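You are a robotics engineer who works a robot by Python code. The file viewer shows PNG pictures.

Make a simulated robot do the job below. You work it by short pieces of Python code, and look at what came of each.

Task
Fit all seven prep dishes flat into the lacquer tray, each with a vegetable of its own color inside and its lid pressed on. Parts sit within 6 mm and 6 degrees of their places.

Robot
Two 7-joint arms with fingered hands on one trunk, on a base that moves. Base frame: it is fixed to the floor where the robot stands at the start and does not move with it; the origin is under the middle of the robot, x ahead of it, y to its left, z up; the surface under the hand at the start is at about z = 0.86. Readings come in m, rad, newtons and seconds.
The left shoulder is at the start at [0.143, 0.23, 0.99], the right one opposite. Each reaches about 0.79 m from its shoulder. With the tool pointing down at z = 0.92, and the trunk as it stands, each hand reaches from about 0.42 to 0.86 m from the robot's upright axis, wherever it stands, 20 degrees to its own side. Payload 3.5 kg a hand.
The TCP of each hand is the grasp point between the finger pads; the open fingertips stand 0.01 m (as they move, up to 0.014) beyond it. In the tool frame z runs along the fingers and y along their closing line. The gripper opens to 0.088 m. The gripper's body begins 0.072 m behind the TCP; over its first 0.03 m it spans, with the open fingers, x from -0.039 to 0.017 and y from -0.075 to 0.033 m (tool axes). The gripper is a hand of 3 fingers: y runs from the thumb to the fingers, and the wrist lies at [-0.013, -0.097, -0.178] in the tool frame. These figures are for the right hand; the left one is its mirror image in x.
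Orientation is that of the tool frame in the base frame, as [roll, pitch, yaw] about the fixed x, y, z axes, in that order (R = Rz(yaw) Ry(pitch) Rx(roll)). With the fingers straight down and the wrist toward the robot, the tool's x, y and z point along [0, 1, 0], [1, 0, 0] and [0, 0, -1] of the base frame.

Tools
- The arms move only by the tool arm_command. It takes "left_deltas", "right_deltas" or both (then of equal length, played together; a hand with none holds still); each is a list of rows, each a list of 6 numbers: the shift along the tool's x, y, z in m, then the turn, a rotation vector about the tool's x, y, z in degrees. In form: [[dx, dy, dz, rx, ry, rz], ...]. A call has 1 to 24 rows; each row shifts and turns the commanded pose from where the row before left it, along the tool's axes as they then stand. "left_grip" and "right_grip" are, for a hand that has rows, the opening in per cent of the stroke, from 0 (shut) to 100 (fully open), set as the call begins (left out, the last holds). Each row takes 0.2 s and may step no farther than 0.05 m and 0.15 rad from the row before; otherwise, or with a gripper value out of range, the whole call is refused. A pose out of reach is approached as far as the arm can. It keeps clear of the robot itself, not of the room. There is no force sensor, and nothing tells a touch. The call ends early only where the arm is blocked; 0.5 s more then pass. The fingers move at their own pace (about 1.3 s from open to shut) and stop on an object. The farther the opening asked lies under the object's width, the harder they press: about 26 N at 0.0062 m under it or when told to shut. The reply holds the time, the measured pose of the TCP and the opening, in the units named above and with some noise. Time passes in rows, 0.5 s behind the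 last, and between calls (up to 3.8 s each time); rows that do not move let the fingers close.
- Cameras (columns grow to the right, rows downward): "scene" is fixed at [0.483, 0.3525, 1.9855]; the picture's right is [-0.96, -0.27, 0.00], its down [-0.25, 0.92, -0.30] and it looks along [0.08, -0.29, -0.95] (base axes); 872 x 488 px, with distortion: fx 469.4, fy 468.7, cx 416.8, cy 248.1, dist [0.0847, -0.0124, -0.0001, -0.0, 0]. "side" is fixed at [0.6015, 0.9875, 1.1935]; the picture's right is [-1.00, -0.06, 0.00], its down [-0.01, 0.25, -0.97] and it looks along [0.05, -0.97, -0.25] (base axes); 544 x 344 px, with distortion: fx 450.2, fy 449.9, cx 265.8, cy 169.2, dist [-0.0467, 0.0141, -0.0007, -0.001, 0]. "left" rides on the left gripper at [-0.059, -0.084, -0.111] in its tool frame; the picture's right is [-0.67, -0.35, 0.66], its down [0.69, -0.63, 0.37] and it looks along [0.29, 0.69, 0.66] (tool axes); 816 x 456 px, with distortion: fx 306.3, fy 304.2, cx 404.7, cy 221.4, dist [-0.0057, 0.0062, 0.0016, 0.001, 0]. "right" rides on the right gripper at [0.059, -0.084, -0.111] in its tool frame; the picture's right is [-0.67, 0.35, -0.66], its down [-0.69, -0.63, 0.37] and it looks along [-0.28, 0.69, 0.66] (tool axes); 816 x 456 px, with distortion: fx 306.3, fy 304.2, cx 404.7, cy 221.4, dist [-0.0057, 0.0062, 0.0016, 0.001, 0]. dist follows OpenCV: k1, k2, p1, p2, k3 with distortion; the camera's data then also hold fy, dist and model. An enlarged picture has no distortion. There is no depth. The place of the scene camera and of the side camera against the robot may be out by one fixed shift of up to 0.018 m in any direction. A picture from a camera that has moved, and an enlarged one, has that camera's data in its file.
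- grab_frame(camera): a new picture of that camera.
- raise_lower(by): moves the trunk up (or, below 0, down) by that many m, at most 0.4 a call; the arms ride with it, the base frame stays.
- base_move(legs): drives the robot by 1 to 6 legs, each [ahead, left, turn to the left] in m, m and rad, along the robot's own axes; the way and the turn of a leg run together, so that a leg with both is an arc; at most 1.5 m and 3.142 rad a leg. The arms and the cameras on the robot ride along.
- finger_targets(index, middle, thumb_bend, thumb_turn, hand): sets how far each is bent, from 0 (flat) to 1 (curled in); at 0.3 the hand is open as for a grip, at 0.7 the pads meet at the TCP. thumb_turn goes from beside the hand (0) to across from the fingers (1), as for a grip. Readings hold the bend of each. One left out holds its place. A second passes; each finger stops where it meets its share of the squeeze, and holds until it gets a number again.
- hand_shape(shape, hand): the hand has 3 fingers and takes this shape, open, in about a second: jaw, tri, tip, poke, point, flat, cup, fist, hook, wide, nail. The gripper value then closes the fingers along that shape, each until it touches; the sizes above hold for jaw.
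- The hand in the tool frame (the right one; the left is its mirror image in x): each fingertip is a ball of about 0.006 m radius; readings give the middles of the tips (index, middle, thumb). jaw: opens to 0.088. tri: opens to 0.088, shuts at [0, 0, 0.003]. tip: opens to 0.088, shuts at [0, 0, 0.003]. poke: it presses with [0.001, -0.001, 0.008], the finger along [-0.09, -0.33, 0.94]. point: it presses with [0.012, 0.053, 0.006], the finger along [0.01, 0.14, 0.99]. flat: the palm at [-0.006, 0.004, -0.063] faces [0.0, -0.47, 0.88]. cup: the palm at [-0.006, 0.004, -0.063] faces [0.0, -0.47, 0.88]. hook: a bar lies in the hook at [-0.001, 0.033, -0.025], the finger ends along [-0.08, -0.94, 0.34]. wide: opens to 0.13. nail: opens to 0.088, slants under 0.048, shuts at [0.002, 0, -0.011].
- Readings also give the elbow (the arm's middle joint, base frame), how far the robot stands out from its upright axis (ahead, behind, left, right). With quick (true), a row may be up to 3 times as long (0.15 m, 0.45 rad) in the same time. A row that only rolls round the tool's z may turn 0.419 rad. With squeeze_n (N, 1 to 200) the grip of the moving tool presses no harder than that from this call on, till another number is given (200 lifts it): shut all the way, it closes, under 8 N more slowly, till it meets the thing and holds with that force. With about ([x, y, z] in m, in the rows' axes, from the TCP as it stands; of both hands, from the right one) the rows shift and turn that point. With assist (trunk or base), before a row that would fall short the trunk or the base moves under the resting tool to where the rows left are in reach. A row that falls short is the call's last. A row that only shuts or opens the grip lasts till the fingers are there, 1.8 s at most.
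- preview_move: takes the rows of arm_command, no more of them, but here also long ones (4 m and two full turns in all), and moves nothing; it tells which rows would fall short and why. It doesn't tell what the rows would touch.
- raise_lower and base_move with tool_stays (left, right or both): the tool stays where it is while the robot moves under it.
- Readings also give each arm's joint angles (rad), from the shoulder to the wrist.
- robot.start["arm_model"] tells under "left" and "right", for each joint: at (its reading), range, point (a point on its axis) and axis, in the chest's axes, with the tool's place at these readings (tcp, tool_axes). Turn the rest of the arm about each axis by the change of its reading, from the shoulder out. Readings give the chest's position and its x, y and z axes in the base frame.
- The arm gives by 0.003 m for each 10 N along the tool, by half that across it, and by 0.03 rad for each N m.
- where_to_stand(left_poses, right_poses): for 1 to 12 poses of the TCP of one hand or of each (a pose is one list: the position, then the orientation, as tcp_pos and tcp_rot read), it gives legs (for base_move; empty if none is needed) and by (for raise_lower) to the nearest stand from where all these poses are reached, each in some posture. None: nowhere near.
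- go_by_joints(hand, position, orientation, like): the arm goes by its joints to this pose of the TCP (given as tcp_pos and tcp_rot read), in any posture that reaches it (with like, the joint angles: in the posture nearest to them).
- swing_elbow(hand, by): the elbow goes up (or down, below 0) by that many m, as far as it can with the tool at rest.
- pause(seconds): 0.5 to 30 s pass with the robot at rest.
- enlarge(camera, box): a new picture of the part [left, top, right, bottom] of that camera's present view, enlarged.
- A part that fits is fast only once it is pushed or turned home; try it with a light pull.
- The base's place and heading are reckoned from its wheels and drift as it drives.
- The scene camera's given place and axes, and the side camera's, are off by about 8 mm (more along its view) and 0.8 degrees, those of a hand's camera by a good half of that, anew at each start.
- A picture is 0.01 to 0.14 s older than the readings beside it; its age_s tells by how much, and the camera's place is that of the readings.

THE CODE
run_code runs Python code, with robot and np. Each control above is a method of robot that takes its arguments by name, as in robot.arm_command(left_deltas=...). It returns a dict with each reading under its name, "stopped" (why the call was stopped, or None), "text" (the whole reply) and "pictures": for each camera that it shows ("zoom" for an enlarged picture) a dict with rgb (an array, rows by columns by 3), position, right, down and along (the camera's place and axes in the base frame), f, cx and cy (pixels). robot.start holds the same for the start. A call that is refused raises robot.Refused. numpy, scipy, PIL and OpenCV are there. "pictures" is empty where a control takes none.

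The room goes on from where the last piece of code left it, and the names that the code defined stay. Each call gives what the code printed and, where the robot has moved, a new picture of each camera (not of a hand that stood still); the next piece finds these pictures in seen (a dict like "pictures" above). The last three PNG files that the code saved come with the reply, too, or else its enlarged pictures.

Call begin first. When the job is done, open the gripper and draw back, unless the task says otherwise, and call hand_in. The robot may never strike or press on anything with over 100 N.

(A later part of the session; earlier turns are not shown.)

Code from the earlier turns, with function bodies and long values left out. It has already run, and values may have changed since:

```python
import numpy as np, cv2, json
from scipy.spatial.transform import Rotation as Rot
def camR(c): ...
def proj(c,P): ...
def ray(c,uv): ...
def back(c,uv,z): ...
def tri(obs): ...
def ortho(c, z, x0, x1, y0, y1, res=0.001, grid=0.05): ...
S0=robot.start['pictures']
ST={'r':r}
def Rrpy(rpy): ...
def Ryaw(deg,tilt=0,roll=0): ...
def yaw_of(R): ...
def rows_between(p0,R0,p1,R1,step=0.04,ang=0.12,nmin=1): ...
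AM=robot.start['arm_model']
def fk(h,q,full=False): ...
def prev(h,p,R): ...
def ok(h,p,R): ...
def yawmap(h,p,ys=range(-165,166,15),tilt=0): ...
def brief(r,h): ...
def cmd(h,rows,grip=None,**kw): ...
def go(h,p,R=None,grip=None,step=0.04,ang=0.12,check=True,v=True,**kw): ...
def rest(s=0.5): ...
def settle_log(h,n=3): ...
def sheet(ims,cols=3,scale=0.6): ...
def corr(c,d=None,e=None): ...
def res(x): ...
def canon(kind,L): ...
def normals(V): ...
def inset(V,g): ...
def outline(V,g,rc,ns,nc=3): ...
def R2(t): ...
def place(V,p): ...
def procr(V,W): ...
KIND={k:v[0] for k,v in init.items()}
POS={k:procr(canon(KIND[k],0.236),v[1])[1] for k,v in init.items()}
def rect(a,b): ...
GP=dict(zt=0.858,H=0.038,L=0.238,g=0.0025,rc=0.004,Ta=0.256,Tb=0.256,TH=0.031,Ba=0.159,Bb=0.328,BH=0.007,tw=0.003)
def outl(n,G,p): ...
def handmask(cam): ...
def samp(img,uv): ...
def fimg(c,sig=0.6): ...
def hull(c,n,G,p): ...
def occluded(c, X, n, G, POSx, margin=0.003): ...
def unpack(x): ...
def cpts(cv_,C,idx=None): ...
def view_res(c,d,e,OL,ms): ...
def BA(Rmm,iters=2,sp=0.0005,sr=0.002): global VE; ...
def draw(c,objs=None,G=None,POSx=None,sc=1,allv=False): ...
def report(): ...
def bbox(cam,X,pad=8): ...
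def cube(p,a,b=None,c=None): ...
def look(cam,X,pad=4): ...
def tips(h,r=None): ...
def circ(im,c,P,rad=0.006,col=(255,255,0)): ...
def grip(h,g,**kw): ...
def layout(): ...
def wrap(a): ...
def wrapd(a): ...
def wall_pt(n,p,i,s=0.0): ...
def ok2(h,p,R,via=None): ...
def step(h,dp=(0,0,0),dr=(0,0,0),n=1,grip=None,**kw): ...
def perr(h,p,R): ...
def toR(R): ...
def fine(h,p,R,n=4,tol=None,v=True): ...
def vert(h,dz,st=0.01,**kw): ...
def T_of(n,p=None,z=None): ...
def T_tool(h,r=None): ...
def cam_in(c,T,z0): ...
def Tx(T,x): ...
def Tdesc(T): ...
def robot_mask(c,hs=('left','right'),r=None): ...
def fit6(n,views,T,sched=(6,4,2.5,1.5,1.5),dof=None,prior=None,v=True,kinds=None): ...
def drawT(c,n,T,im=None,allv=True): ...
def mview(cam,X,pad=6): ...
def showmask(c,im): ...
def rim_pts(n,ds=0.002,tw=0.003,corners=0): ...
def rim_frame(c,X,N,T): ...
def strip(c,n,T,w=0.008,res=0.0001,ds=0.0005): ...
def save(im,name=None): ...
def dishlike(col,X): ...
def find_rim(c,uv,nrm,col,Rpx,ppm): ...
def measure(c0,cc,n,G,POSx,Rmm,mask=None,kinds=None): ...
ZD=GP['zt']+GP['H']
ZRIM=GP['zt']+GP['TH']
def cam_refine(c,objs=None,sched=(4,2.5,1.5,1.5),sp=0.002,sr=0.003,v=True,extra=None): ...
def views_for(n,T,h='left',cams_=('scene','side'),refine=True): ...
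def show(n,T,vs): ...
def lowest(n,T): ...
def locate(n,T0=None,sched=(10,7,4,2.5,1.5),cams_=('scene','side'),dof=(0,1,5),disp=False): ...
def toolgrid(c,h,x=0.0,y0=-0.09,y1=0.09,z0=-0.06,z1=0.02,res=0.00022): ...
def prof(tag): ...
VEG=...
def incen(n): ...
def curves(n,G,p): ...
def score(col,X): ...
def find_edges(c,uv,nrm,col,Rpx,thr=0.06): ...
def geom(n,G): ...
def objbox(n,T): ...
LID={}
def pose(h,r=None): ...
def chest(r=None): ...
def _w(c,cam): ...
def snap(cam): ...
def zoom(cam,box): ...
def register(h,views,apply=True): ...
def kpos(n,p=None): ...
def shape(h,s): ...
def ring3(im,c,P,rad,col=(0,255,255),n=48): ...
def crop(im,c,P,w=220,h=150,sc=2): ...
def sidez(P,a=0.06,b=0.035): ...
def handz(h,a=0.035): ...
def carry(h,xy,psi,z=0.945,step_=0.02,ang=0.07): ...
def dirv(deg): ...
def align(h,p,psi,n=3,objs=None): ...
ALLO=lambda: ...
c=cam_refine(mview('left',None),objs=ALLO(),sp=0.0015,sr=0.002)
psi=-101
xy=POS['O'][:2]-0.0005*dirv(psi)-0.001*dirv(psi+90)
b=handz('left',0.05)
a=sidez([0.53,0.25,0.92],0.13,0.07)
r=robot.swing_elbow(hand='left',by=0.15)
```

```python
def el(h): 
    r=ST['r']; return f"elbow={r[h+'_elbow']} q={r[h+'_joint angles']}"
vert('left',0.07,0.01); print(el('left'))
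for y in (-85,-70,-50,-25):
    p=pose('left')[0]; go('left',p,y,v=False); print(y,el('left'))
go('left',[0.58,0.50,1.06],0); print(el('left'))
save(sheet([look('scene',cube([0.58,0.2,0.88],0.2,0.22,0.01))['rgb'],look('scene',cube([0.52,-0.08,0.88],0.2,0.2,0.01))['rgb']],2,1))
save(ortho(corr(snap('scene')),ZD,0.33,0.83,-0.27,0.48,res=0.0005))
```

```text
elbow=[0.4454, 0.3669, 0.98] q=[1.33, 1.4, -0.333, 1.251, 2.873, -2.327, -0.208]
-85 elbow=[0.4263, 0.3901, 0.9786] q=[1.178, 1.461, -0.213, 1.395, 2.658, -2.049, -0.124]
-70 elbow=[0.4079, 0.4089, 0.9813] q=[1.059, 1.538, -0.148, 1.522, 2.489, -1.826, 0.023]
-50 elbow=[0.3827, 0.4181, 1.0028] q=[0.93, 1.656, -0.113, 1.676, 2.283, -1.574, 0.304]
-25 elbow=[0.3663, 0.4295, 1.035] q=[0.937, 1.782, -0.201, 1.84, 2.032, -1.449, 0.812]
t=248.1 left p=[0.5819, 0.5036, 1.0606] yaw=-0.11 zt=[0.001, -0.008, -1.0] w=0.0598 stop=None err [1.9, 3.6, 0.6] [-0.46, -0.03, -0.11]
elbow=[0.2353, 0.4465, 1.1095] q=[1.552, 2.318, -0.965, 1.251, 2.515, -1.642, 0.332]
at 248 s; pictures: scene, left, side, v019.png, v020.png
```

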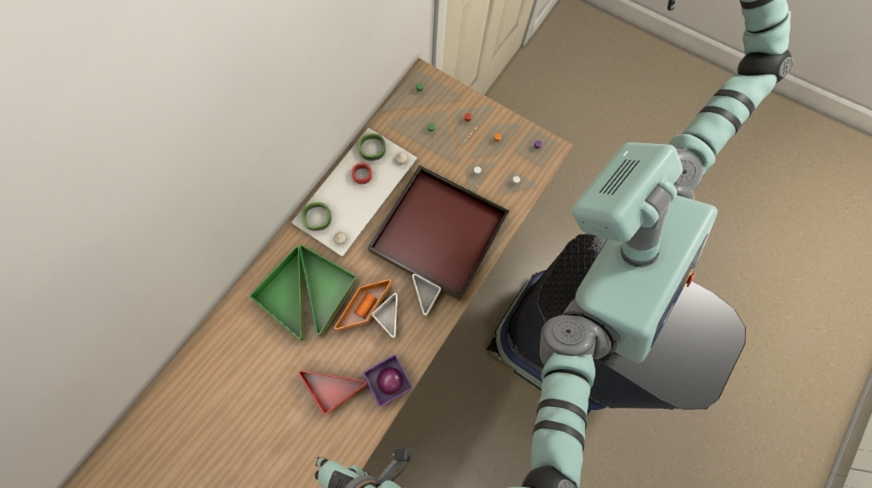

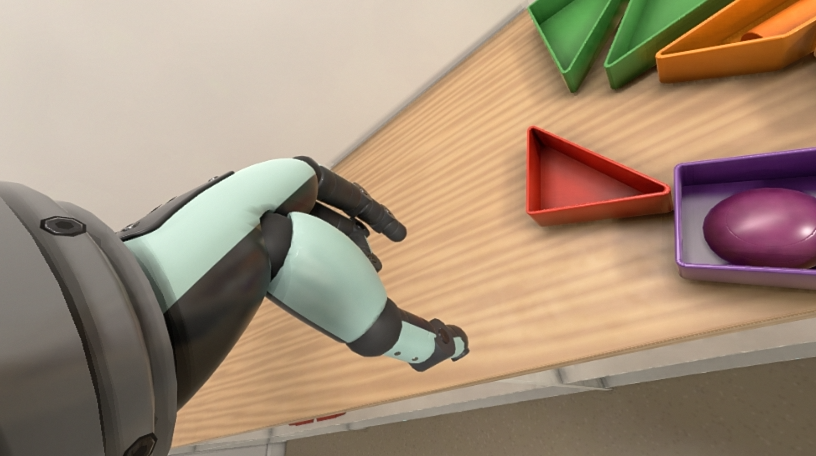

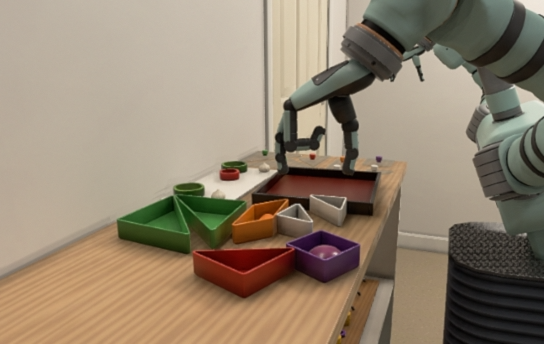

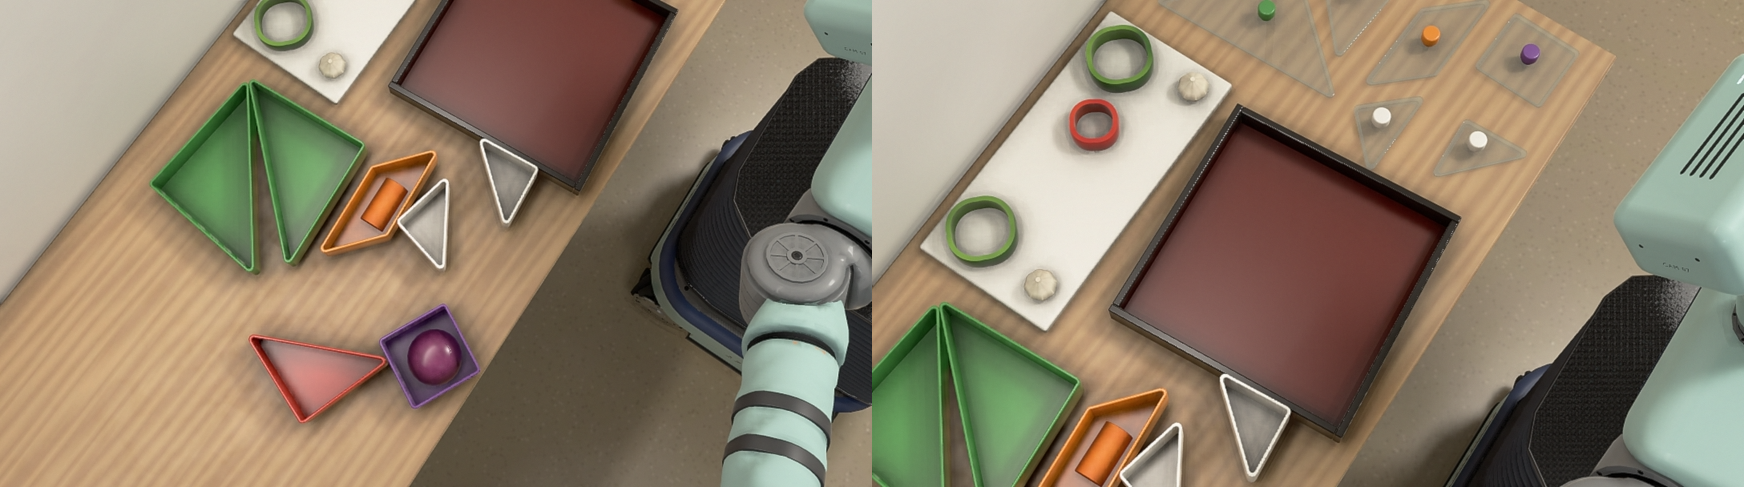

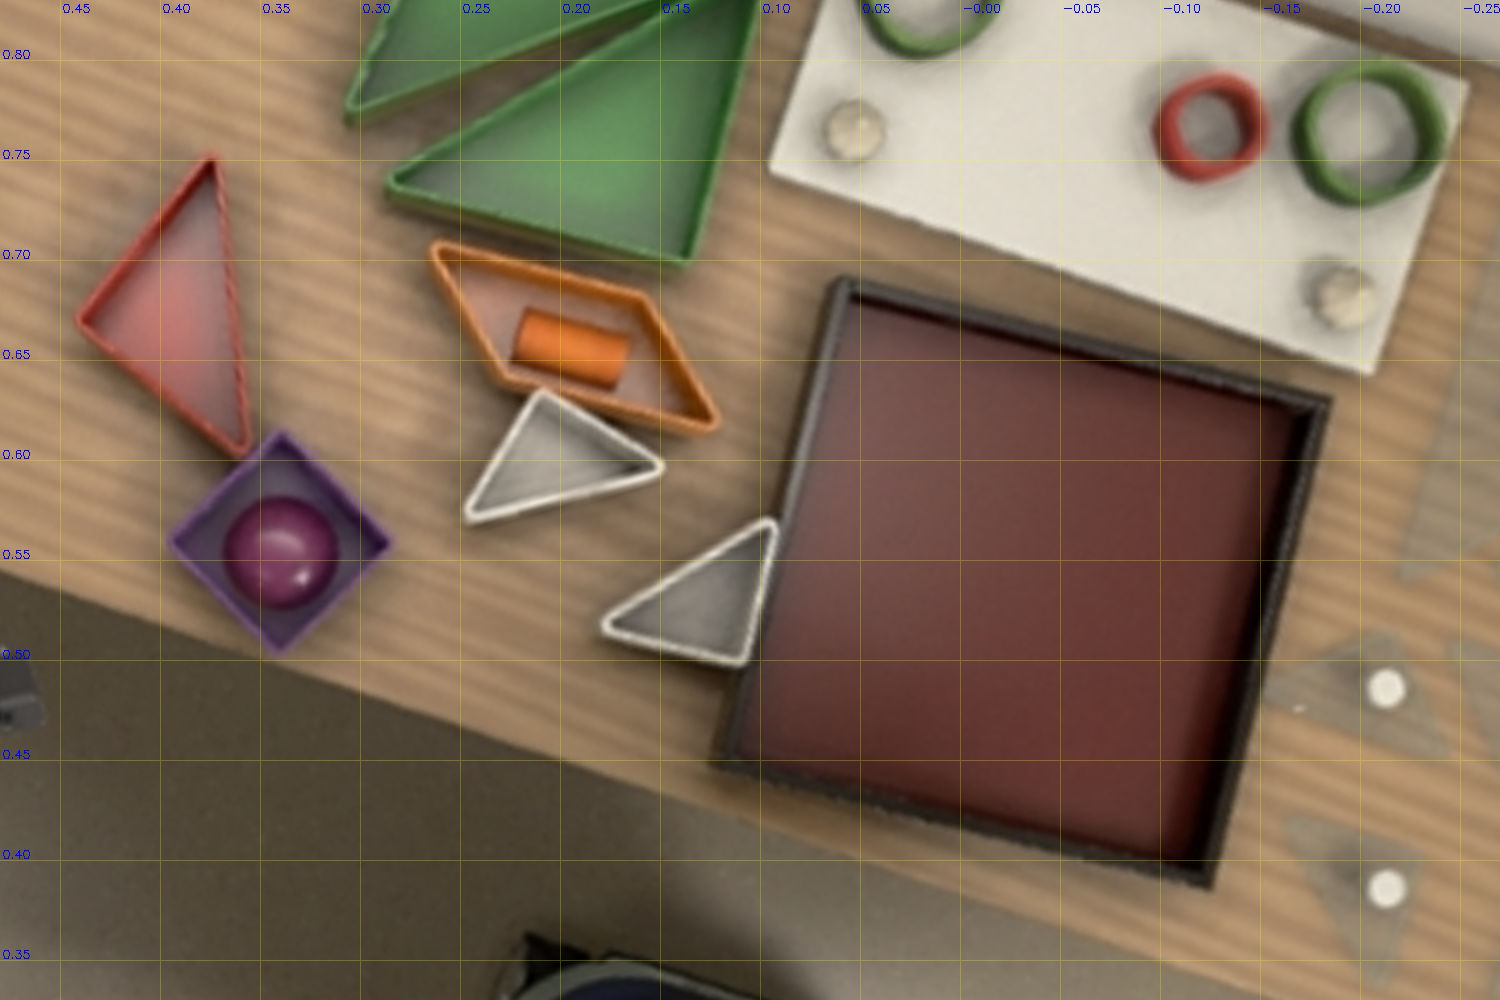

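```python
TRAY0=POS['T'].copy()
KNOWN=set(k for k in ST['r'].keys())|{"left joints allow a turn about the tool's z of","right joints allow a turn about the tool's z of"}
def cmd(h,rows,grip=None,**kw):
    a={h+'_deltas':rows}
    if grip is not None: a[h+'_grip']=float(grip)
    r=robot.arm_command(**a,**kw); ST['r']=r
    for ln in r['text'].split('\n'):
        k=ln.split(':')[0]
        if not (k.startswith(('time_s','left_','right_','trunk travel','robot x','stands out','chest ')) or 'joints allow' in k): print('  !!',ln)
    if r[h+'_elbow'][2]<0.995: print('  !! low elbow',el(h))
    return r
pxo=lambda c,r_:(0.83-r_*0.0005,0.48-c*0.0005)
POS['W1']=procr(canon('S',0.236),[pxo(540,385),pxo(675,468),pxo(458,525)])[1]
POS['W2']=procr(canon('S',0.236),[pxo(748,668),pxo(783,510),pxo(590,630)])[1]
POS['P']=procr(canon('Q',0.236),[pxo(281,425),pxo(397,543),pxo(280,658),pxo(164,541)])[1]
POS['T']=procr(rect(0.2577,0.2577),back(corr(S0['scene']),proj(corr(S0['scene']),np.array([[*pxo(*a),ZD] for a in((836,274),(1334,397),(1212,890),(712,768))])),ZRIM)[:,:2])[1]
POS['T'][2]=(POS['T'][2]+np.pi/4)%(np.pi/2)-np.pi/4
def locate_tray(v=True):
    p=POS['T']; T=T_of('T',p,ZRIM); X=np.c_[place(rect(0.27,0.27),p),np.full(4,ZRIM)]
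    vs=[mview('scene',X),mview('side',X)]+[mview('scene',cube(x*0.8+0.2*X.mean(0),0.05,0.05,0.01)) for x in X]
    T=fit6('T',vs,T,sched=(4,3,2,1.5,1.5),dof=[0,1,5],v=v); POS['T']=np.r_[T[:2,3],np.arctan2(T[1,0],T[0,0])]; return T,vs
ims=[]
for n in ('W1','W2','P','O','R','G2','G1'):
    old=POS[n].copy(); T=locate(n,sched=(5,4,2.5,1.5,1.5)); print('   moved',np.round((POS[n]-old)[:2]*1000,1))
T,vs=locate_tray(); print('tray moved',np.round((POS['T']-TRAY0)[:2]*1000,1),np.degrees((POS['T']-TRAY0)[2]))
for l in('lW1','lW2'): fit6(l,[mview('scene',objbox(l,LID[l]),8)],LID[l],dof=[0,1,5]); print(Tdesc(LID[l]))
save(draw(look('scene',cube([0.58,0.12,0.88],0.16,0.27,0.01))))
```

```text
fit W1 xyz=[0.5991, 0.2017, 0.8972] th=-76.47 tiltvec=[0.0, 0.0] n [56, 55] med 0.36 sd [0.08 0.13 0.  ] [0.   0.   0.18]
   moved [-1.3  0.6]
fit W2 xyz=[0.529, 0.1279, 0.8972] th=121.56 tiltvec=[0.0, 0.0] n [56, 56] med 0.21 sd [0.09 0.12 0.  ] [0.   0.   0.19]
   moved [0.3 1.4]
fit P xyz=[0.5578, 0.3403, 0.8972] th=-135.30 tiltvec=[0.0, 0.0] n [67, 67] med 0.72 sd [0.1 0.1 0. ] [0.  0.  0.2]
   moved [-1.3  0.5]
fit O xyz=[0.6613, 0.1929, 0.8972] th=-104.65 tiltvec=[0.0, 0.0] n [78, 74] med 0.30 sd [0.1  0.14 0.  ] [0.   0.   0.09]
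   moved [-0.2  0.3]
fit R xyz=[0.6746, 0.3897, 0.8972] th=6.10 tiltvec=[0.0, 0.0] n [75, 75] med 0.59 sd [0.12 0.07 0.  ] [0.  0.  0.1]
   moved [ 0.6 -0.3]
fit G2 xyz=[0.7634, 0.1739, 0.8972] th=120.38 tiltvec=[0.0, 0.0] n [103, 97] med 0.50 sd [0.09 0.12 0.  ] [0.   0.   0.06]
   moved [-0.1 -0.2]
fit G1 xyz=[0.8478, 0.2168, 0.8972] th=-68.64 tiltvec=[0.0, 0.0] n [104, 102] med 0.26 sd [0.07 0.11 0.  ] [0.   0.   0.06]
   moved [ 0.  -0.1]
fit T xyz=[0.5384, -0.0354, 0.888] th=-13.94 tiltvec=[0.0, 0.0] n [233, 201, 70, 90, 57, 36] med 0.26 sd [0.05 0.05 0.  ] [0.   0.   0.03]
tray moved [ -3.5 -23.2] 4.68916513176281
fit lW1 xyz=[0.4807, -0.2191, 0.8653] th=-110.34 tiltvec=[0.0, 0.0] n [67] med 0.42 sd [0.12 0.14 0.  ] [0.   0.   0.28]
xyz=[0.4807, -0.2191, 0.8653] th=-110.33 tiltvec=[0.0, 0.0]
fit lW2 xyz=[0.3812, -0.2166, 0.8653] th=-151.10 tiltvec=[0.0, 0.0] n [68] med 0.47 sd [0.12 0.12 0.  ] [0.   0.   0.27]
xyz=[0.3812, -0.2166, 0.8653] th=-151.10 tiltvec=[0.0, 0.0]
at 248 s; pictures: v021.png
```

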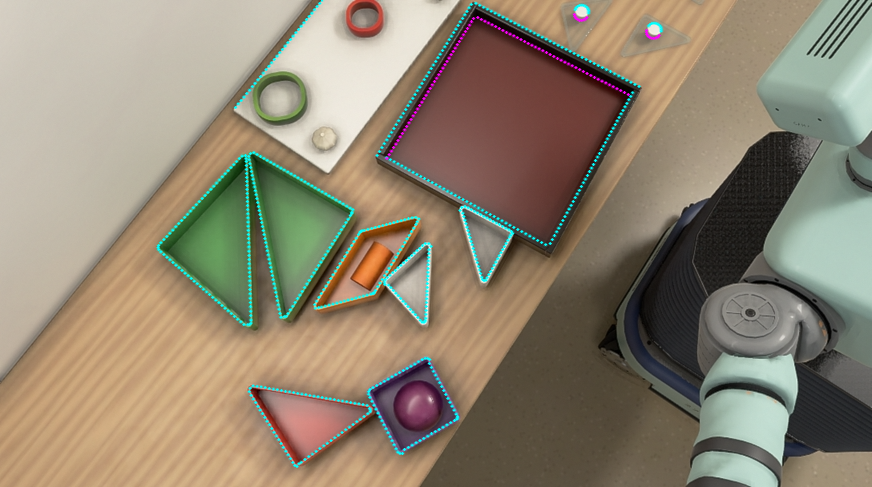

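```python
def jac(h,q):
    m=AM[h]; R=np.eye(3); t=np.zeros(3); pts=[];ax=[]
    for i in range(7):
        a=np.array(m['axis'][i]); a=a/np.linalg.norm(a); p=np.array(m['point'][i]); pts.append(R@p+t); ax.append(R@a)
        Ri=cv2.Rodrigues(a*(q[i]-m['at'][i]))[0]; t=t+R@(p-Ri@p); R=R@Ri
    P=R@np.array(m['tcp'])+t; pts=np.array(pts); ax=np.array(ax)
    J=np.vstack([np.cross(ax,P-pts).T,ax.T]); Je=np.zeros((3,7)); Je[:,:3]=np.cross(ax[:3],pts[3]-pts[:3]).T
    return P,R@np.array(m['tool_axes']).T,J,pts,Je
def ik_high(h,p,R,q0=None,iters=120):
    """highest elbow reachable from the present posture; returns (error, elbow, q)"""
    cp,cR=chest(); R=toR(R); pt=cR.T@(np.array(p)-cp); Rt=cR.T@R; rng=np.array(AM[h]['range']); lo,hi=rng[:,0]+0.06,rng[:,1]-0.06
    q=np.clip(np.array(ST['r'][h+'_joint angles'] if q0 is None else q0,float),lo,hi); up=cR.T@[0,0,1.]
    for it in range(iters):
        P,Rc,J,pts,Je=jac(h,q); e=np.r_[pt-P,0.3*Rot.from_matrix(Rt@Rc.T).as_rotvec()]; J=J*np.array([1,1,1,.3,.3,.3])[:,None]
        es=e*min(1,0.04/(np.linalg.norm(e)+1e-9)); free=np.ones(7)
        for k in range(3):
            Jf=J*free; Ji=Jf.T@np.linalg.inv(Jf@Jf.T+1e-4*np.eye(6)); g=(up@Je)*free*(0.6 if it<iters-25 and (cp+cR@pts[3])[2]<1.12 else 0)
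            dq=Ji@es+(np.eye(7)-np.linalg.pinv(Jf,1e-6)@Jf)@g; bad=((q+dq<lo)|(q+dq>hi))&(free>0)
            if not bad.any(): break
            free[bad]=0
        q=np.clip(q+dq,lo,hi)
    return np.linalg.norm(e),cp+cR@pts[3],q
def emap(h,p,ys=range(-120,106,15)):
    o=[]
    for y in ys:
        e,E,q=ik_high(h,p,y)
        if e<0.002: o.append(f"{y}:{E[2]:.2f}")
    return ' '.join(o)
print(ik_high('left',[0.66,0.19,0.875],-101))
for n in KIND: print(n,emap('left',[*kpos(n),0.885]))
for k in ('ringL','garL','ringRed','ringR','garR'): print(k,emap('left',[*VEG[k],0.882]))
```

```text
(np.float64(1.352472936330412e-16), array([0.4298645 , 0.38504106, 0.99024537]), array([ 1.30364804,  1.49983278, -0.64663642,  1.31608594,  2.795875  ,
       -1.92680426, -0.58729069]))
G1 -30:1.05 -15:1.09 0:1.10 15:1.10 30:1.10 45:1.08
G2 -90:1.02 -75:1.04 -60:1.09 -45:1.12 -30:1.12 -15:1.12 0:1.12 15:1.12 30:1.12 45:1.12 60:1.12
R -45:1.07 -30:1.10 -15:1.12 0:1.12 15:1.12 30:1.12 45:1.12 60:1.06 75:1.16 90:1.13 105:1.13
O -105:0.96 -90:1.03 -75:1.09 -60:1.07 -45:1.06 -30:1.06 -15:1.06 0:1.07 15:1.09 30:1.12 45:1.16 60:1.13
P -75:1.04 -60:1.08 -45:1.12 -30:1.12 -15:1.12 0:1.12 15:1.12 30:1.14 45:1.14 60:1.15 75:1.16 90:1.18
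W1 -75:1.07 -60:1.12 -45:1.12 -30:1.12 -15:1.12 0:1.12 15:1.06 30:1.14 45:1.17 60:1.18
W2 -105:1.08 -90:1.07 -75:1.12 -60:1.12 -45:1.12 -30:1.12 -15:1.13 0:1.20 15:1.19 30:1.14 45:1.18
ringL -45:1.05 -30:1.09 -15:1.10 0:1.11 15:1.10 30:1.06
garL -90:1.03 -75:1.06 -60:1.10 -45:1.12 -30:1.12 -15:1.12 0:1.12 15:1.12 30:1.12 45:1.12
ringRed -75:1.02 -60:1.07 -45:1.11 -30:1.12 -15:1.12 0:1.12 15:1.10 30:1.05
ringR -45:1.03 -30:1.05 -15:1.04
garR -105:1.03 -90:1.06 -75:1.10 -60:1.12 -45:1.12 -30:1.12 -15:1.12 0:1.12
at 248 s; pictures: none, as the robot has not moved
```

```python
def elbow_up(h,zmin=1.05,zto=1.10):
    z=ST['r'][h+'_elbow'][2]
    if z<zmin:
        r=robot.swing_elbow(hand=h,by=float(zto-z)); ST['r']=r; print('  elbow %.3f -> %.3f'%(z,r[h+'_elbow'][2]))
    if ST['r'][h+'_elbow'][2]<0.995: raise RuntimeError('elbow low '+el(h))
def go(h,p,R=None,grip=None,step=0.04,ang=0.12,check=True,v=True,**kw):
    p0,R0=pose(h); p=np.array(p,float); R=R0 if R is None else toR(R)
    if check:
        t=robot.preview_move(**{h+'_deltas':rows_between(p0,R0,p,R,step=0.06,ang=0.18)})['text']
        if not t.startswith('every row is in reach'): raise RuntimeError('unreachable: '+t)
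    rows=rows_between(p0,R0,p,R,step,ang); k=max(4,int(round(0.6/ang*0.75))); nch=int(np.ceil(len(rows)/k)); k=int(np.ceil(len(rows)/nch))
    for i in range(0,len(rows),k):
        r=cmd(h,rows[i:i+k],grip if i==0 else None,**kw)
        if r['stopped']: print(r['text']); raise RuntimeError('stopped: '+str(r['stopped']))
        elbow_up(h,1.03)
    e,er=perr(h,p,R)
    if v or np.linalg.norm(e)>0.008: print(brief(ST['r'],h),'err',np.round(e*1000,1).tolist(),np.round(er,2).tolist(),'elbow z',ST['r'][h+'_elbow'][2])
    return ST['r']
_align=align
def align(h,p,psi,n=3,objs=None):
    elbow_up(h); c=_align(h,p,psi,n,objs); print('  ',el(h)); return c
def best_spot(n,rv,di,dt,psis,mid=True):
    W=place(inset(canon(KIND[n],GP['L']),GP['g']+0.003),POS[n]); N=normals(W); d0=np.sum(W*N,1); best=None
    g=np.arange(-0.03,0.0301,0.0005); C=kpos(n)+np.stack(np.meshgrid(g,g),-1).reshape(-1,2)
    for psi in psis:
        cs=[(np.zeros(2),rv),(di*dirv(psi),0.007),(-dt*dirv(psi),0.007)]+([(0.028*dirv(psi)+0.01*dirv(psi+90),0.0075)] if mid else [])
        m=np.min([np.min(d0-(C+o)@N.T,1)-r_ for o,r_ in cs],0); j=np.argmax(m)
        if best is None or m[j]>best[0]: best=(m[j],C[j],psi)
    return best
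print('G1',best_spot('G1',0.037,0.045,0.043,range(-24,40,2))); print('G2',best_spot('G2',0.037,0.045,0.043,range(-60,45,2)))
print('R',best_spot('R',0.0265,0.037,0.035,range(-40,50,2)))
for n in('W1','W2'): print(n,best_spot(n,0.0165,0.023,0.023,range(-70,46,2),False))
go('left',[0.76,0.05,0.97],10,grip=95); go('left',[*VEG['ringL'],0.94],15,v=False)
c=align('left',[*VEG['ringL'],0.915],15,objs=ALLO())
im=draw(c,['B','T']); ring3(im,c,[*VEG['ringL'],0.889],0.0357); ring3(im,c,[*VEG['garL'],0.879],0.016); save(im); print(ST['r']['left_fingertips'])
```

```text
G1 (np.float64(0.00403179987741812), array([0.84874262, 0.22883986]), -24)
G2 (np.float64(0.007852378668709505), array([0.75506376, 0.1705403 ]), -60)
R (np.float64(0.001253008945076745), array([0.66832889, 0.3924548 ]), 14)
W1 (np.float64(0.000999793706252034), array([0.59874746, 0.20985196]), -56)
W2 (np.float64(0.0010565473811236575), array([0.53185608, 0.12036083]), -38)
  elbow 1.020 -> 1.094
t=254.6 left p=[0.7585, 0.0506, 0.9677] yaw=10.09 zt=[0.001, 0.004, -1.0] w=0.0783 stop=None err [-1.5, 0.6, -2.3] [0.24, -0.05, 0.09] elbow z 1.0915
cam left n 69 med 0.29 true-minus-read at TCP (mm) [-0.9  1.7  0.6] rot [-0.05 -0.02  0.09] sd [0.5 0.4 1.2 1.7 1.9 1. ]
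aligned by [ 1.2 -2.  -2. ]
   elbow=[0.5079, 0.1569, 1.0556] q=[2.068, 0.813, -1.429, 0.721, 1.7, -1.58, 1.445]
[[-0.0001, 0.0464, 0.0033], [0.0081, -0.0028, -0.0396], [0.0006, -0.0487, 0.0015]]
at 259 s; pictures: scene, left, side, v022.png
```

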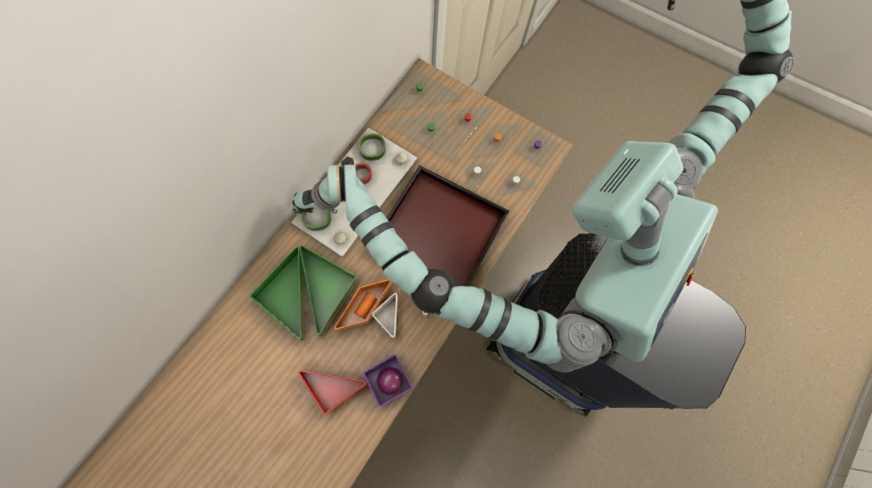

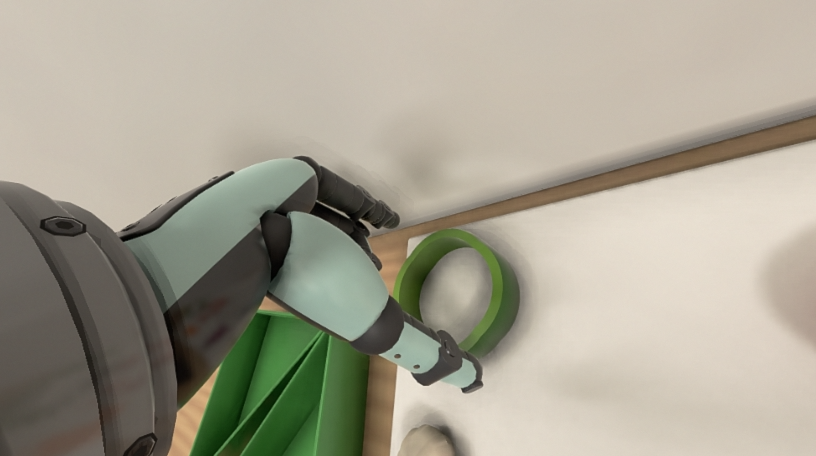

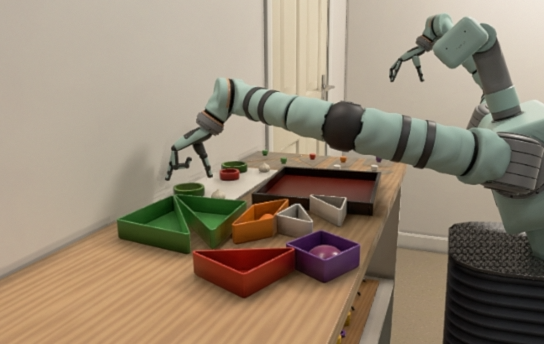

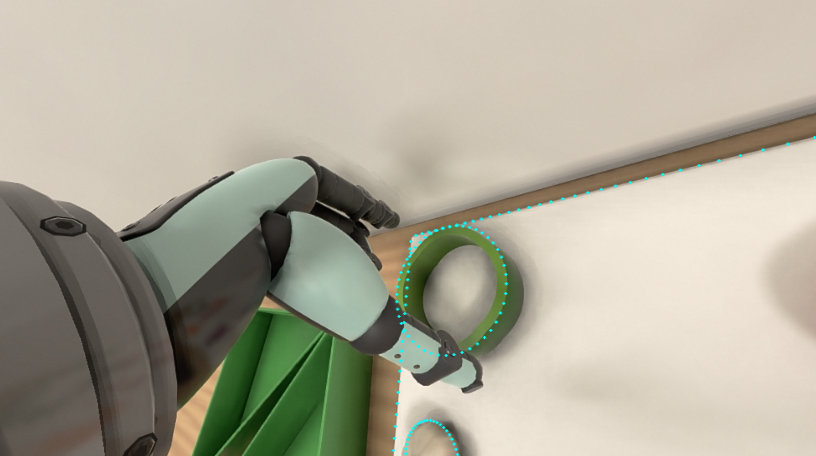

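```python
def pick_veg(dz,sq=10):
    vert('left',-dz,0.006); r=rest(); print(brief(r,'left'),el('left'))
    r=grip('left',0,squeeze_n=sq); r=rest(); print(brief(r,'left'),r['left_fingertips'])
    a=handz('left',0.045); vert('left',0.012,0.004); r=rest(1.0); print(brief(r,'left'),r['left_fingertips'])
    save(sheet([a,handz('left',0.045),sidez(pose('left')[0],0.055,0.03)],3,1))
pick_veg(0.0315)
```

```text
t=261.1 left p=[0.8448, 0.008, 0.8837] yaw=14.90 zt=[-0.001, -0.0, -1.0] w=0.0783 stop=None elbow=[0.5094, 0.1625, 1.0387] q=[2.016, 0.827, -1.435, 0.775, 1.66, -1.531, 1.48]
t=262.7 left p=[0.8444, 0.0082, 0.8842] yaw=14.90 zt=[0.002, 0.0, -1.0] w=0.0768 stop=None [[0.0003, 0.0385, 0.0058], [0.0075, -0.0032, -0.0481], [0.0003, -0.0403, 0.0031]]
t=264.9 left p=[0.8437, 0.0093, 0.8958] yaw=14.90 zt=[-0.001, -0.0, -1.0] w=0.0767 stop=None [[0.0003, 0.0385, 0.0058], [0.0085, -0.0018, -0.0493], [0.0003, -0.0403, 0.0031]]
at 265 s; pictures: scene, left, side, v023.png
```

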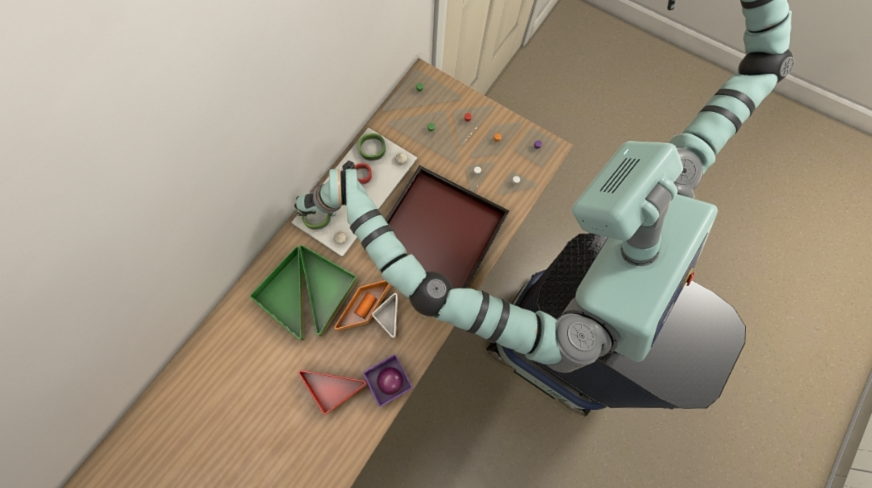

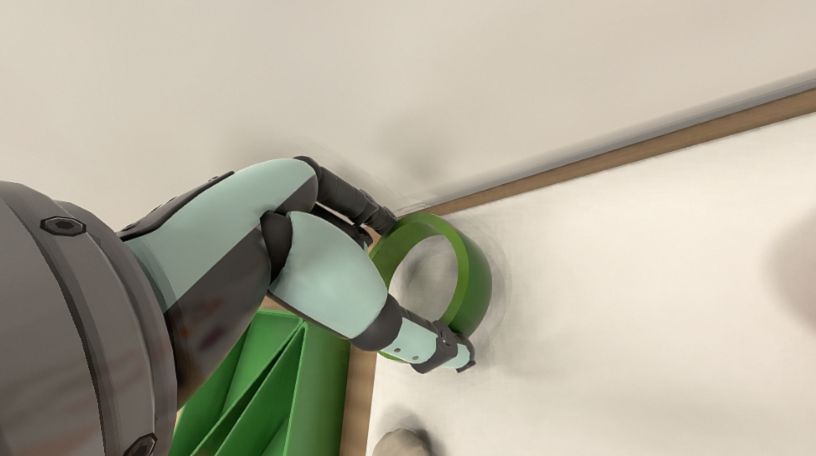

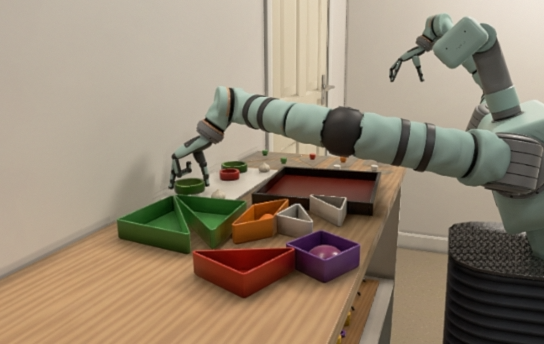

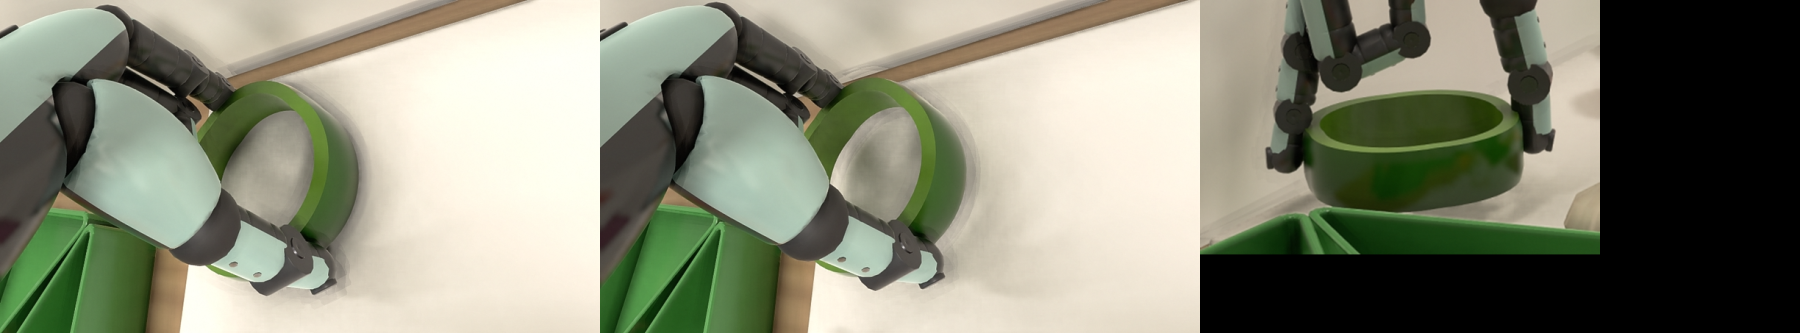

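```python
def place_veg(xy,psi,ztcp,g,zh=0.92,up=0.06):
    carry('left',xy,psi,0.94); align('left',[*xy,zh],psi)
    vert('left',(ztcp-zh)/2,0.006); rest(); a=handz('left',0.055)
    vert('left',(ztcp-zh)/2,0.005); r=rest(); print(brief(r,'left'),r['left_fingertips'],el('left')); b=handz('left',0.055)
    r=grip('left',g); r=rest(); print(r['left_fingertips']); vert('left',up,0.008); rest()
    save(sheet([a,b,handz('left',0.065)],3,1))
place_veg(np.array([0.8487,0.2288])+0.0009*dirv(-24),-24,0.879,86)
```

```text
elbow 1.040 -> 1.088
cam left n 116 med 0.40 true-minus-read at TCP (mm) [0.5 0.  0.8] rot [ 0.02 -0.04 -0.09] sd [0.3 0.4 0.4 1.7 1.6 1.4]
aligned by [ 1.2  0.1 -2.9]
   elbow=[0.4723, 0.2892, 1.0829] q=[2.232, 1.269, -2.105, 0.703, 2.697, -1.122, -0.082]
t=279.0 left p=[0.848, 0.2269, 0.8787] yaw=-24.06 zt=[0.005, 0.008, -1.0] w=0.0758 stop=None [[0.0014, 0.039, 0.0048], [0.0085, -0.0018, -0.0493], [-0.0001, -0.0394, 0.0023]] elbow=[0.4713, 0.3021, 1.0619] q=[2.087, 1.319, -1.906, 0.803, 2.51, -1.038, -0.04]
[[0.0006, 0.0399, 0.004], [0.0085, -0.0018, -0.0493], [0.0003, -0.039, 0.0029]]
at 283 s; pictures: scene, left, side, v024.png
```

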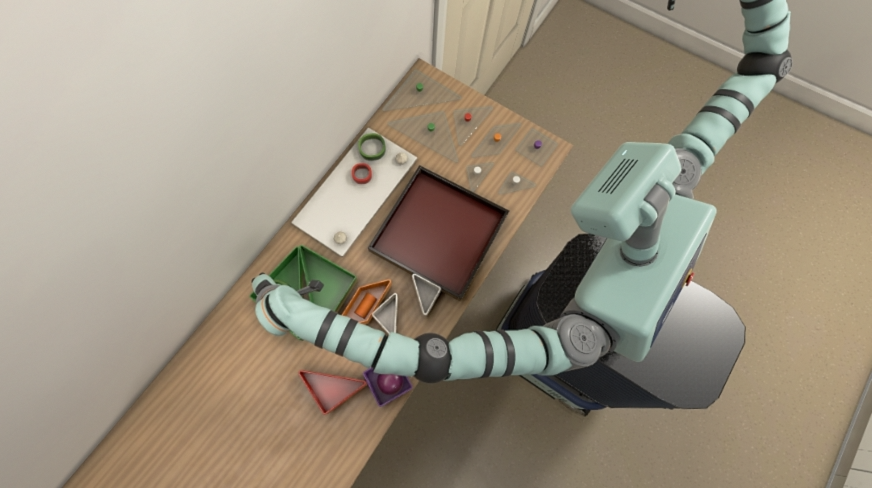

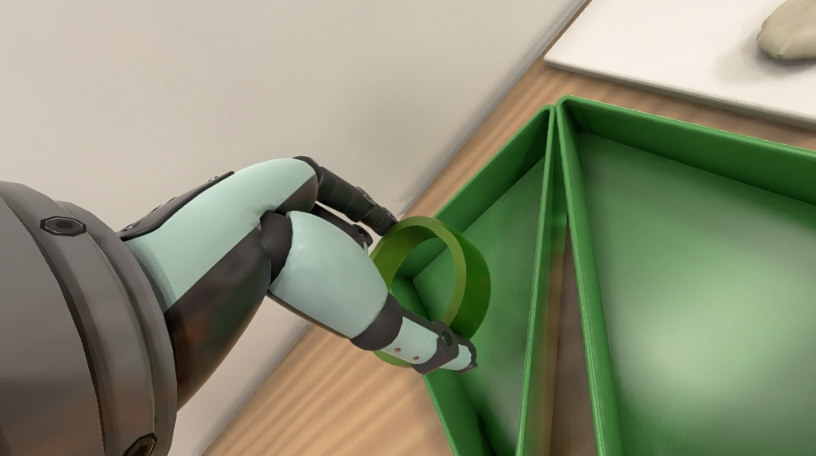

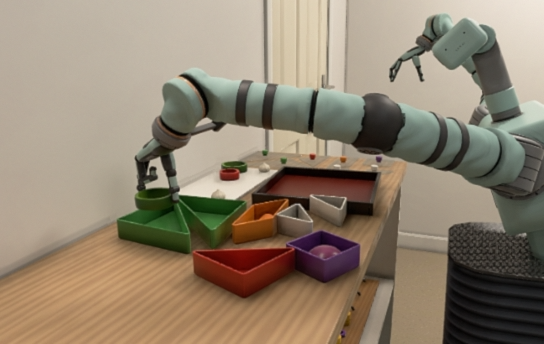

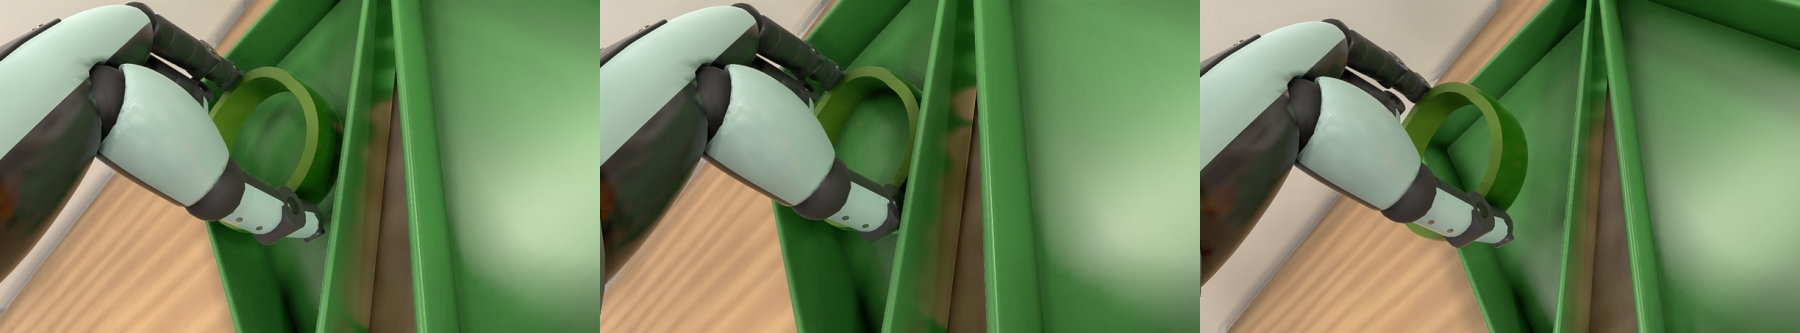

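```python
vert('left',-0.06,0.008); r=rest(); print(brief(r,'left'),r['left_fingertips'],r['left_bend'])
r=grip('left',95); r=rest(); print(brief(r,'left'),r['left_fingertips'],r['left_bend'])
vert('left',0.012,0.004); rest(); save(handz('left',0.06))
```

```text
t=285.4 left p=[0.8485, 0.226, 0.8788] yaw=-24.29 zt=[0.008, 0.006, -1.0] w=0.0745 stop=None [[0.0005, 0.0373, 0.005], [0.0085, -0.0018, -0.0493], [-0.0016, -0.0398, 0.0029]] [0.4, 1.0, 0.38, 0.99]
t=291.2 left p=[0.8475, 0.2264, 0.8777] yaw=-24.23 zt=[0.007, 0.007, -1.0] w=0.072 stop=None [[-0.0004, 0.0343, 0.0051], [0.0085, -0.0018, -0.0493], [-0.0005, -0.0423, 0.003]] [0.43, 1.0, 0.36, 0.99]
at 293 s; pictures: scene, left, side, v025.png
```

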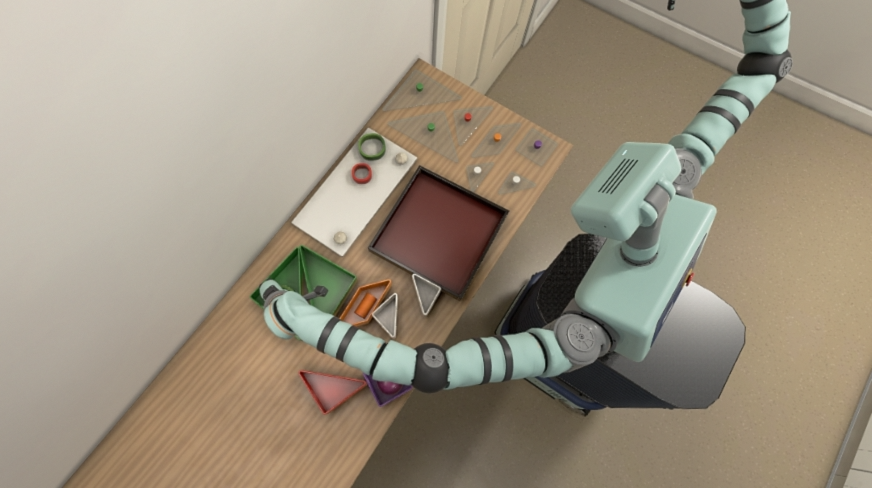

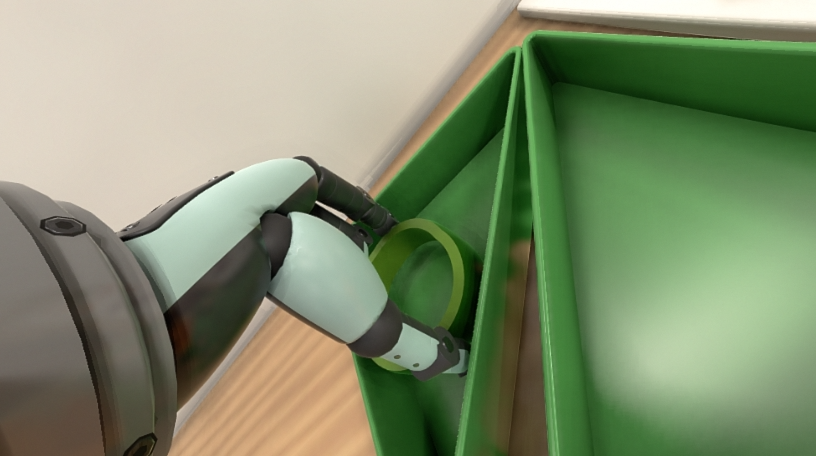

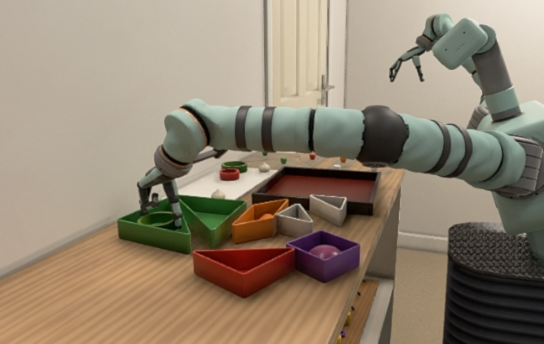

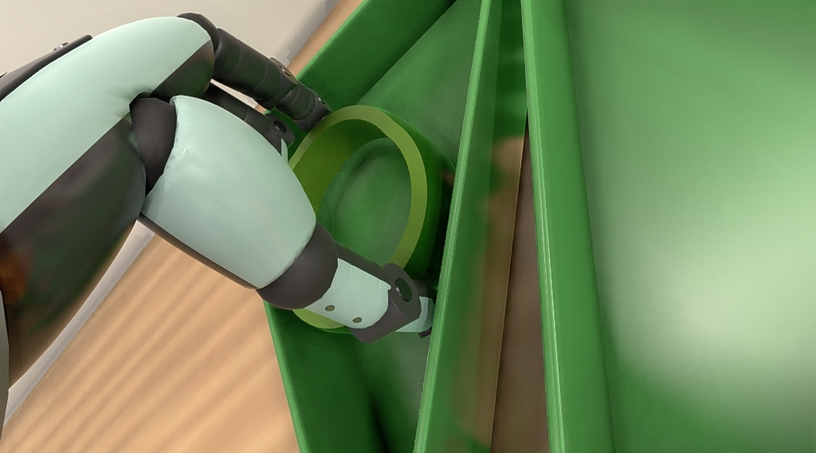

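```python
print(ST['r']['text'])
vert('left',-0.011,0.004); r=rest()
r=robot.finger_targets(index=0.33,thumb_bend=0.33,hand='left'); ST['r']=r; print(brief(r,'left'),r['left_fingertips'],r['left_bend'])
r=rest(); print(brief(r,'left'),r['left_fingertips'],r['left_bend'])
save(handz('left',0.06))
```

```text
time_s: 293.1
left_tcp_pos: [0.8484, 0.2286, 0.8897]
left_tcp_rot: [3.141, -0.008, 1.149]
left_gripper_width: 0.0699
left_shape: tip
left_bend: [0.43, 1.0, 0.38, 0.99]
left_fingertips: [[-0.0003, 0.0335, 0.005], [0.0085, -0.0018, -0.0493], [-0.0014, -0.0434, 0.0017]]
left_joint angles: [2.049, 1.314, -1.787, 0.768, 2.45, -1.108, -0.007]
left_elbow: [0.4767, 0.3025, 1.059]
right_tcp_pos: [0.2128, -0.6206, 1.0927]
right_tcp_rot: [-3.134, 0.001, 1.425]
right_gripper_width: 0.0876
right_shape: jaw
right_bend: [0.3, 0.3, 0.3, 0.97]
right_fingertips: [[0.0046, 0.0493, 0.0014], [-0.0085, 0.0496, 0.0029], [0.0005, -0.0496, 0.001]]
right_joint angles: [2.203, 2.187, -1.072, 1.569, 2.693, -2.142, 0.609]
right_elbow: [-0.0637, -0.5284, 1.064]
trunk travel left (down, up): [-0.075, 0.38]
robot x, y, heading: [0.0026, 0.0011, -0.33]
stands out: [0.775, 0.265, 0.557, 0.61]
chest position: [0.0808, -0.0273, 0.9777]
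chest axes: [[0.8795, -0.2952, -0.3732], [0.3183, 0.948, 0.0003], [0.3537, -0.119, 0.9277]]
t=298.5 left p=[0.8483, 0.2259, 0.8782] yaw=-24.23 zt=[0.004, 0.007, -1.0] w=0.075 stop=None [[-0.0008, 0.0433, 0.0039], [0.0085, -0.0018, -0.0493], [0.0032, -0.0466, 0.0024]] [0.34, 1.0, 0.35, 1.0]
t=299.0 left p=[0.8484, 0.2258, 0.8782] yaw=-24.23 zt=[0.004, 0.007, -1.0] w=0.0737 stop=None [[-0.0033, 0.0416, 0.0038], [0.0085, -0.0018, -0.0493], [0.0033, -0.0465, 0.0016]] [0.35, 1.0, 0.34, 1.0]
at 299 s; pictures: scene, left, side, v026.png
```

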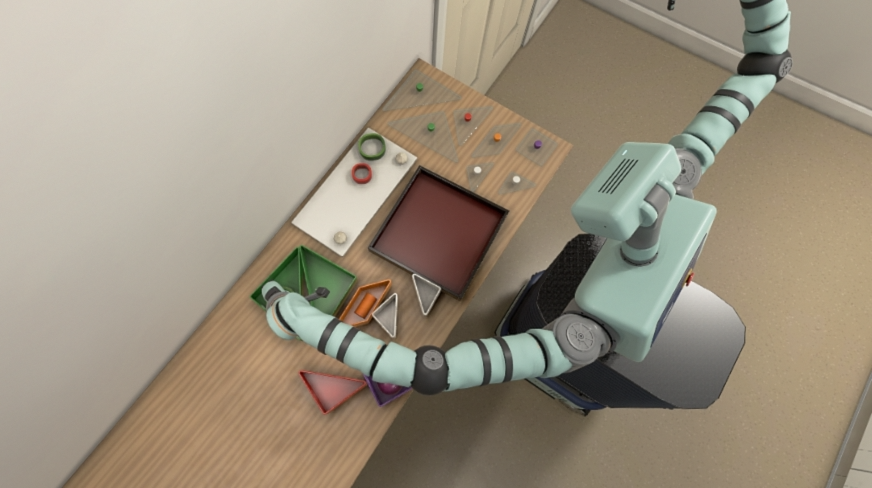

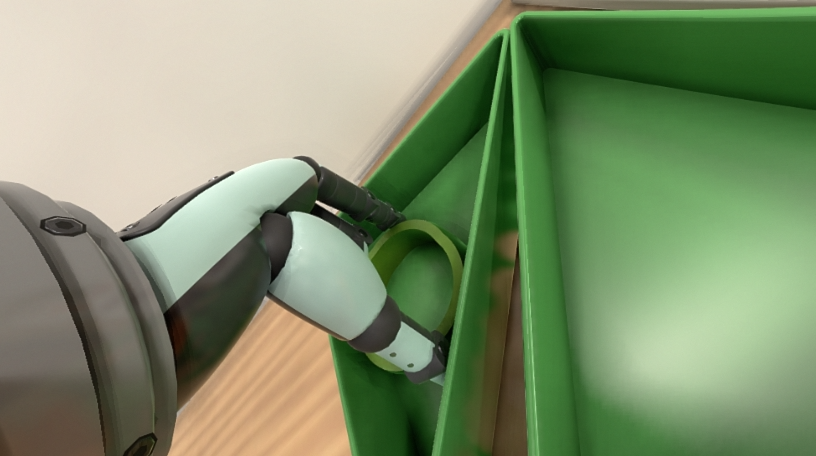

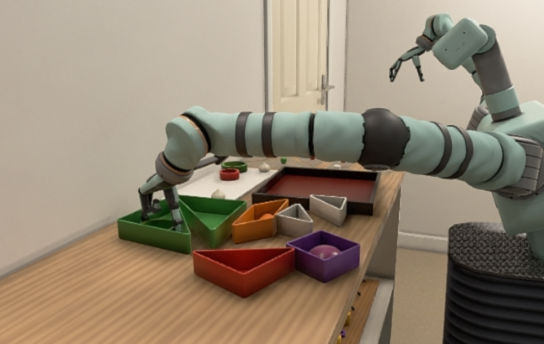

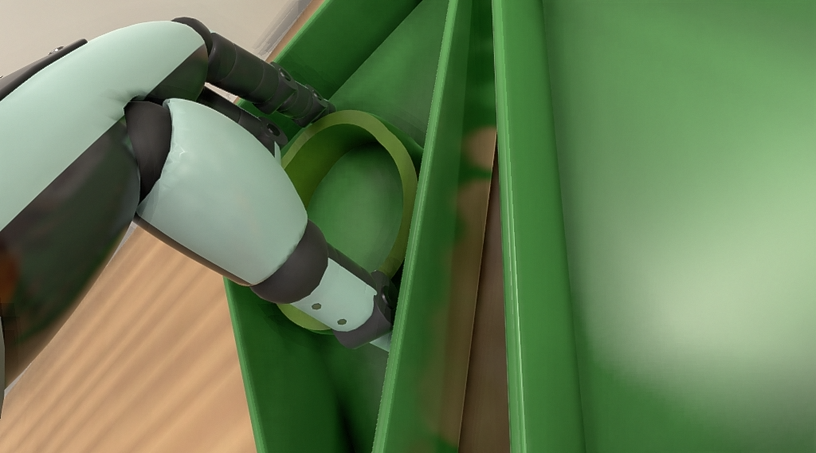

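```python
r=robot.finger_targets(index=0.30,thumb_bend=0.30,hand='left'); ST['r']=r; r=rest(); print(brief(r,'left'),r['left_fingertips'],r['left_bend'])
vert('left',0.008,0.003); r=rest(); print(brief(r,'left'),r['left_fingertips'],r['left_bend']); a=handz('left',0.06); s1=sidez([0.85,0.22,0.89],0.09,0.04)
save(sheet([a,s1],2,1))
```

```text
t=300.5 left p=[0.8484, 0.2258, 0.8782] yaw=-24.23 zt=[0.004, 0.007, -1.0] w=0.0811 stop=None [[-0.0057, 0.0463, 0.0027], [0.0085, -0.0018, -0.0493], [0.005, -0.0505, 0.0014]] [0.32, 1.0, 0.33, 1.0]
t=301.9 left p=[0.8494, 0.2261, 0.8873] yaw=-24.23 zt=[0.004, 0.007, -1.0] w=0.0811 stop=None [[-0.0057, 0.0463, 0.0027], [0.0085, -0.0018, -0.0493], [0.005, -0.0505, 0.0014]] [0.32, 1.0, 0.33, 1.0]
at 302 s; pictures: scene, left, side, v027.png
```

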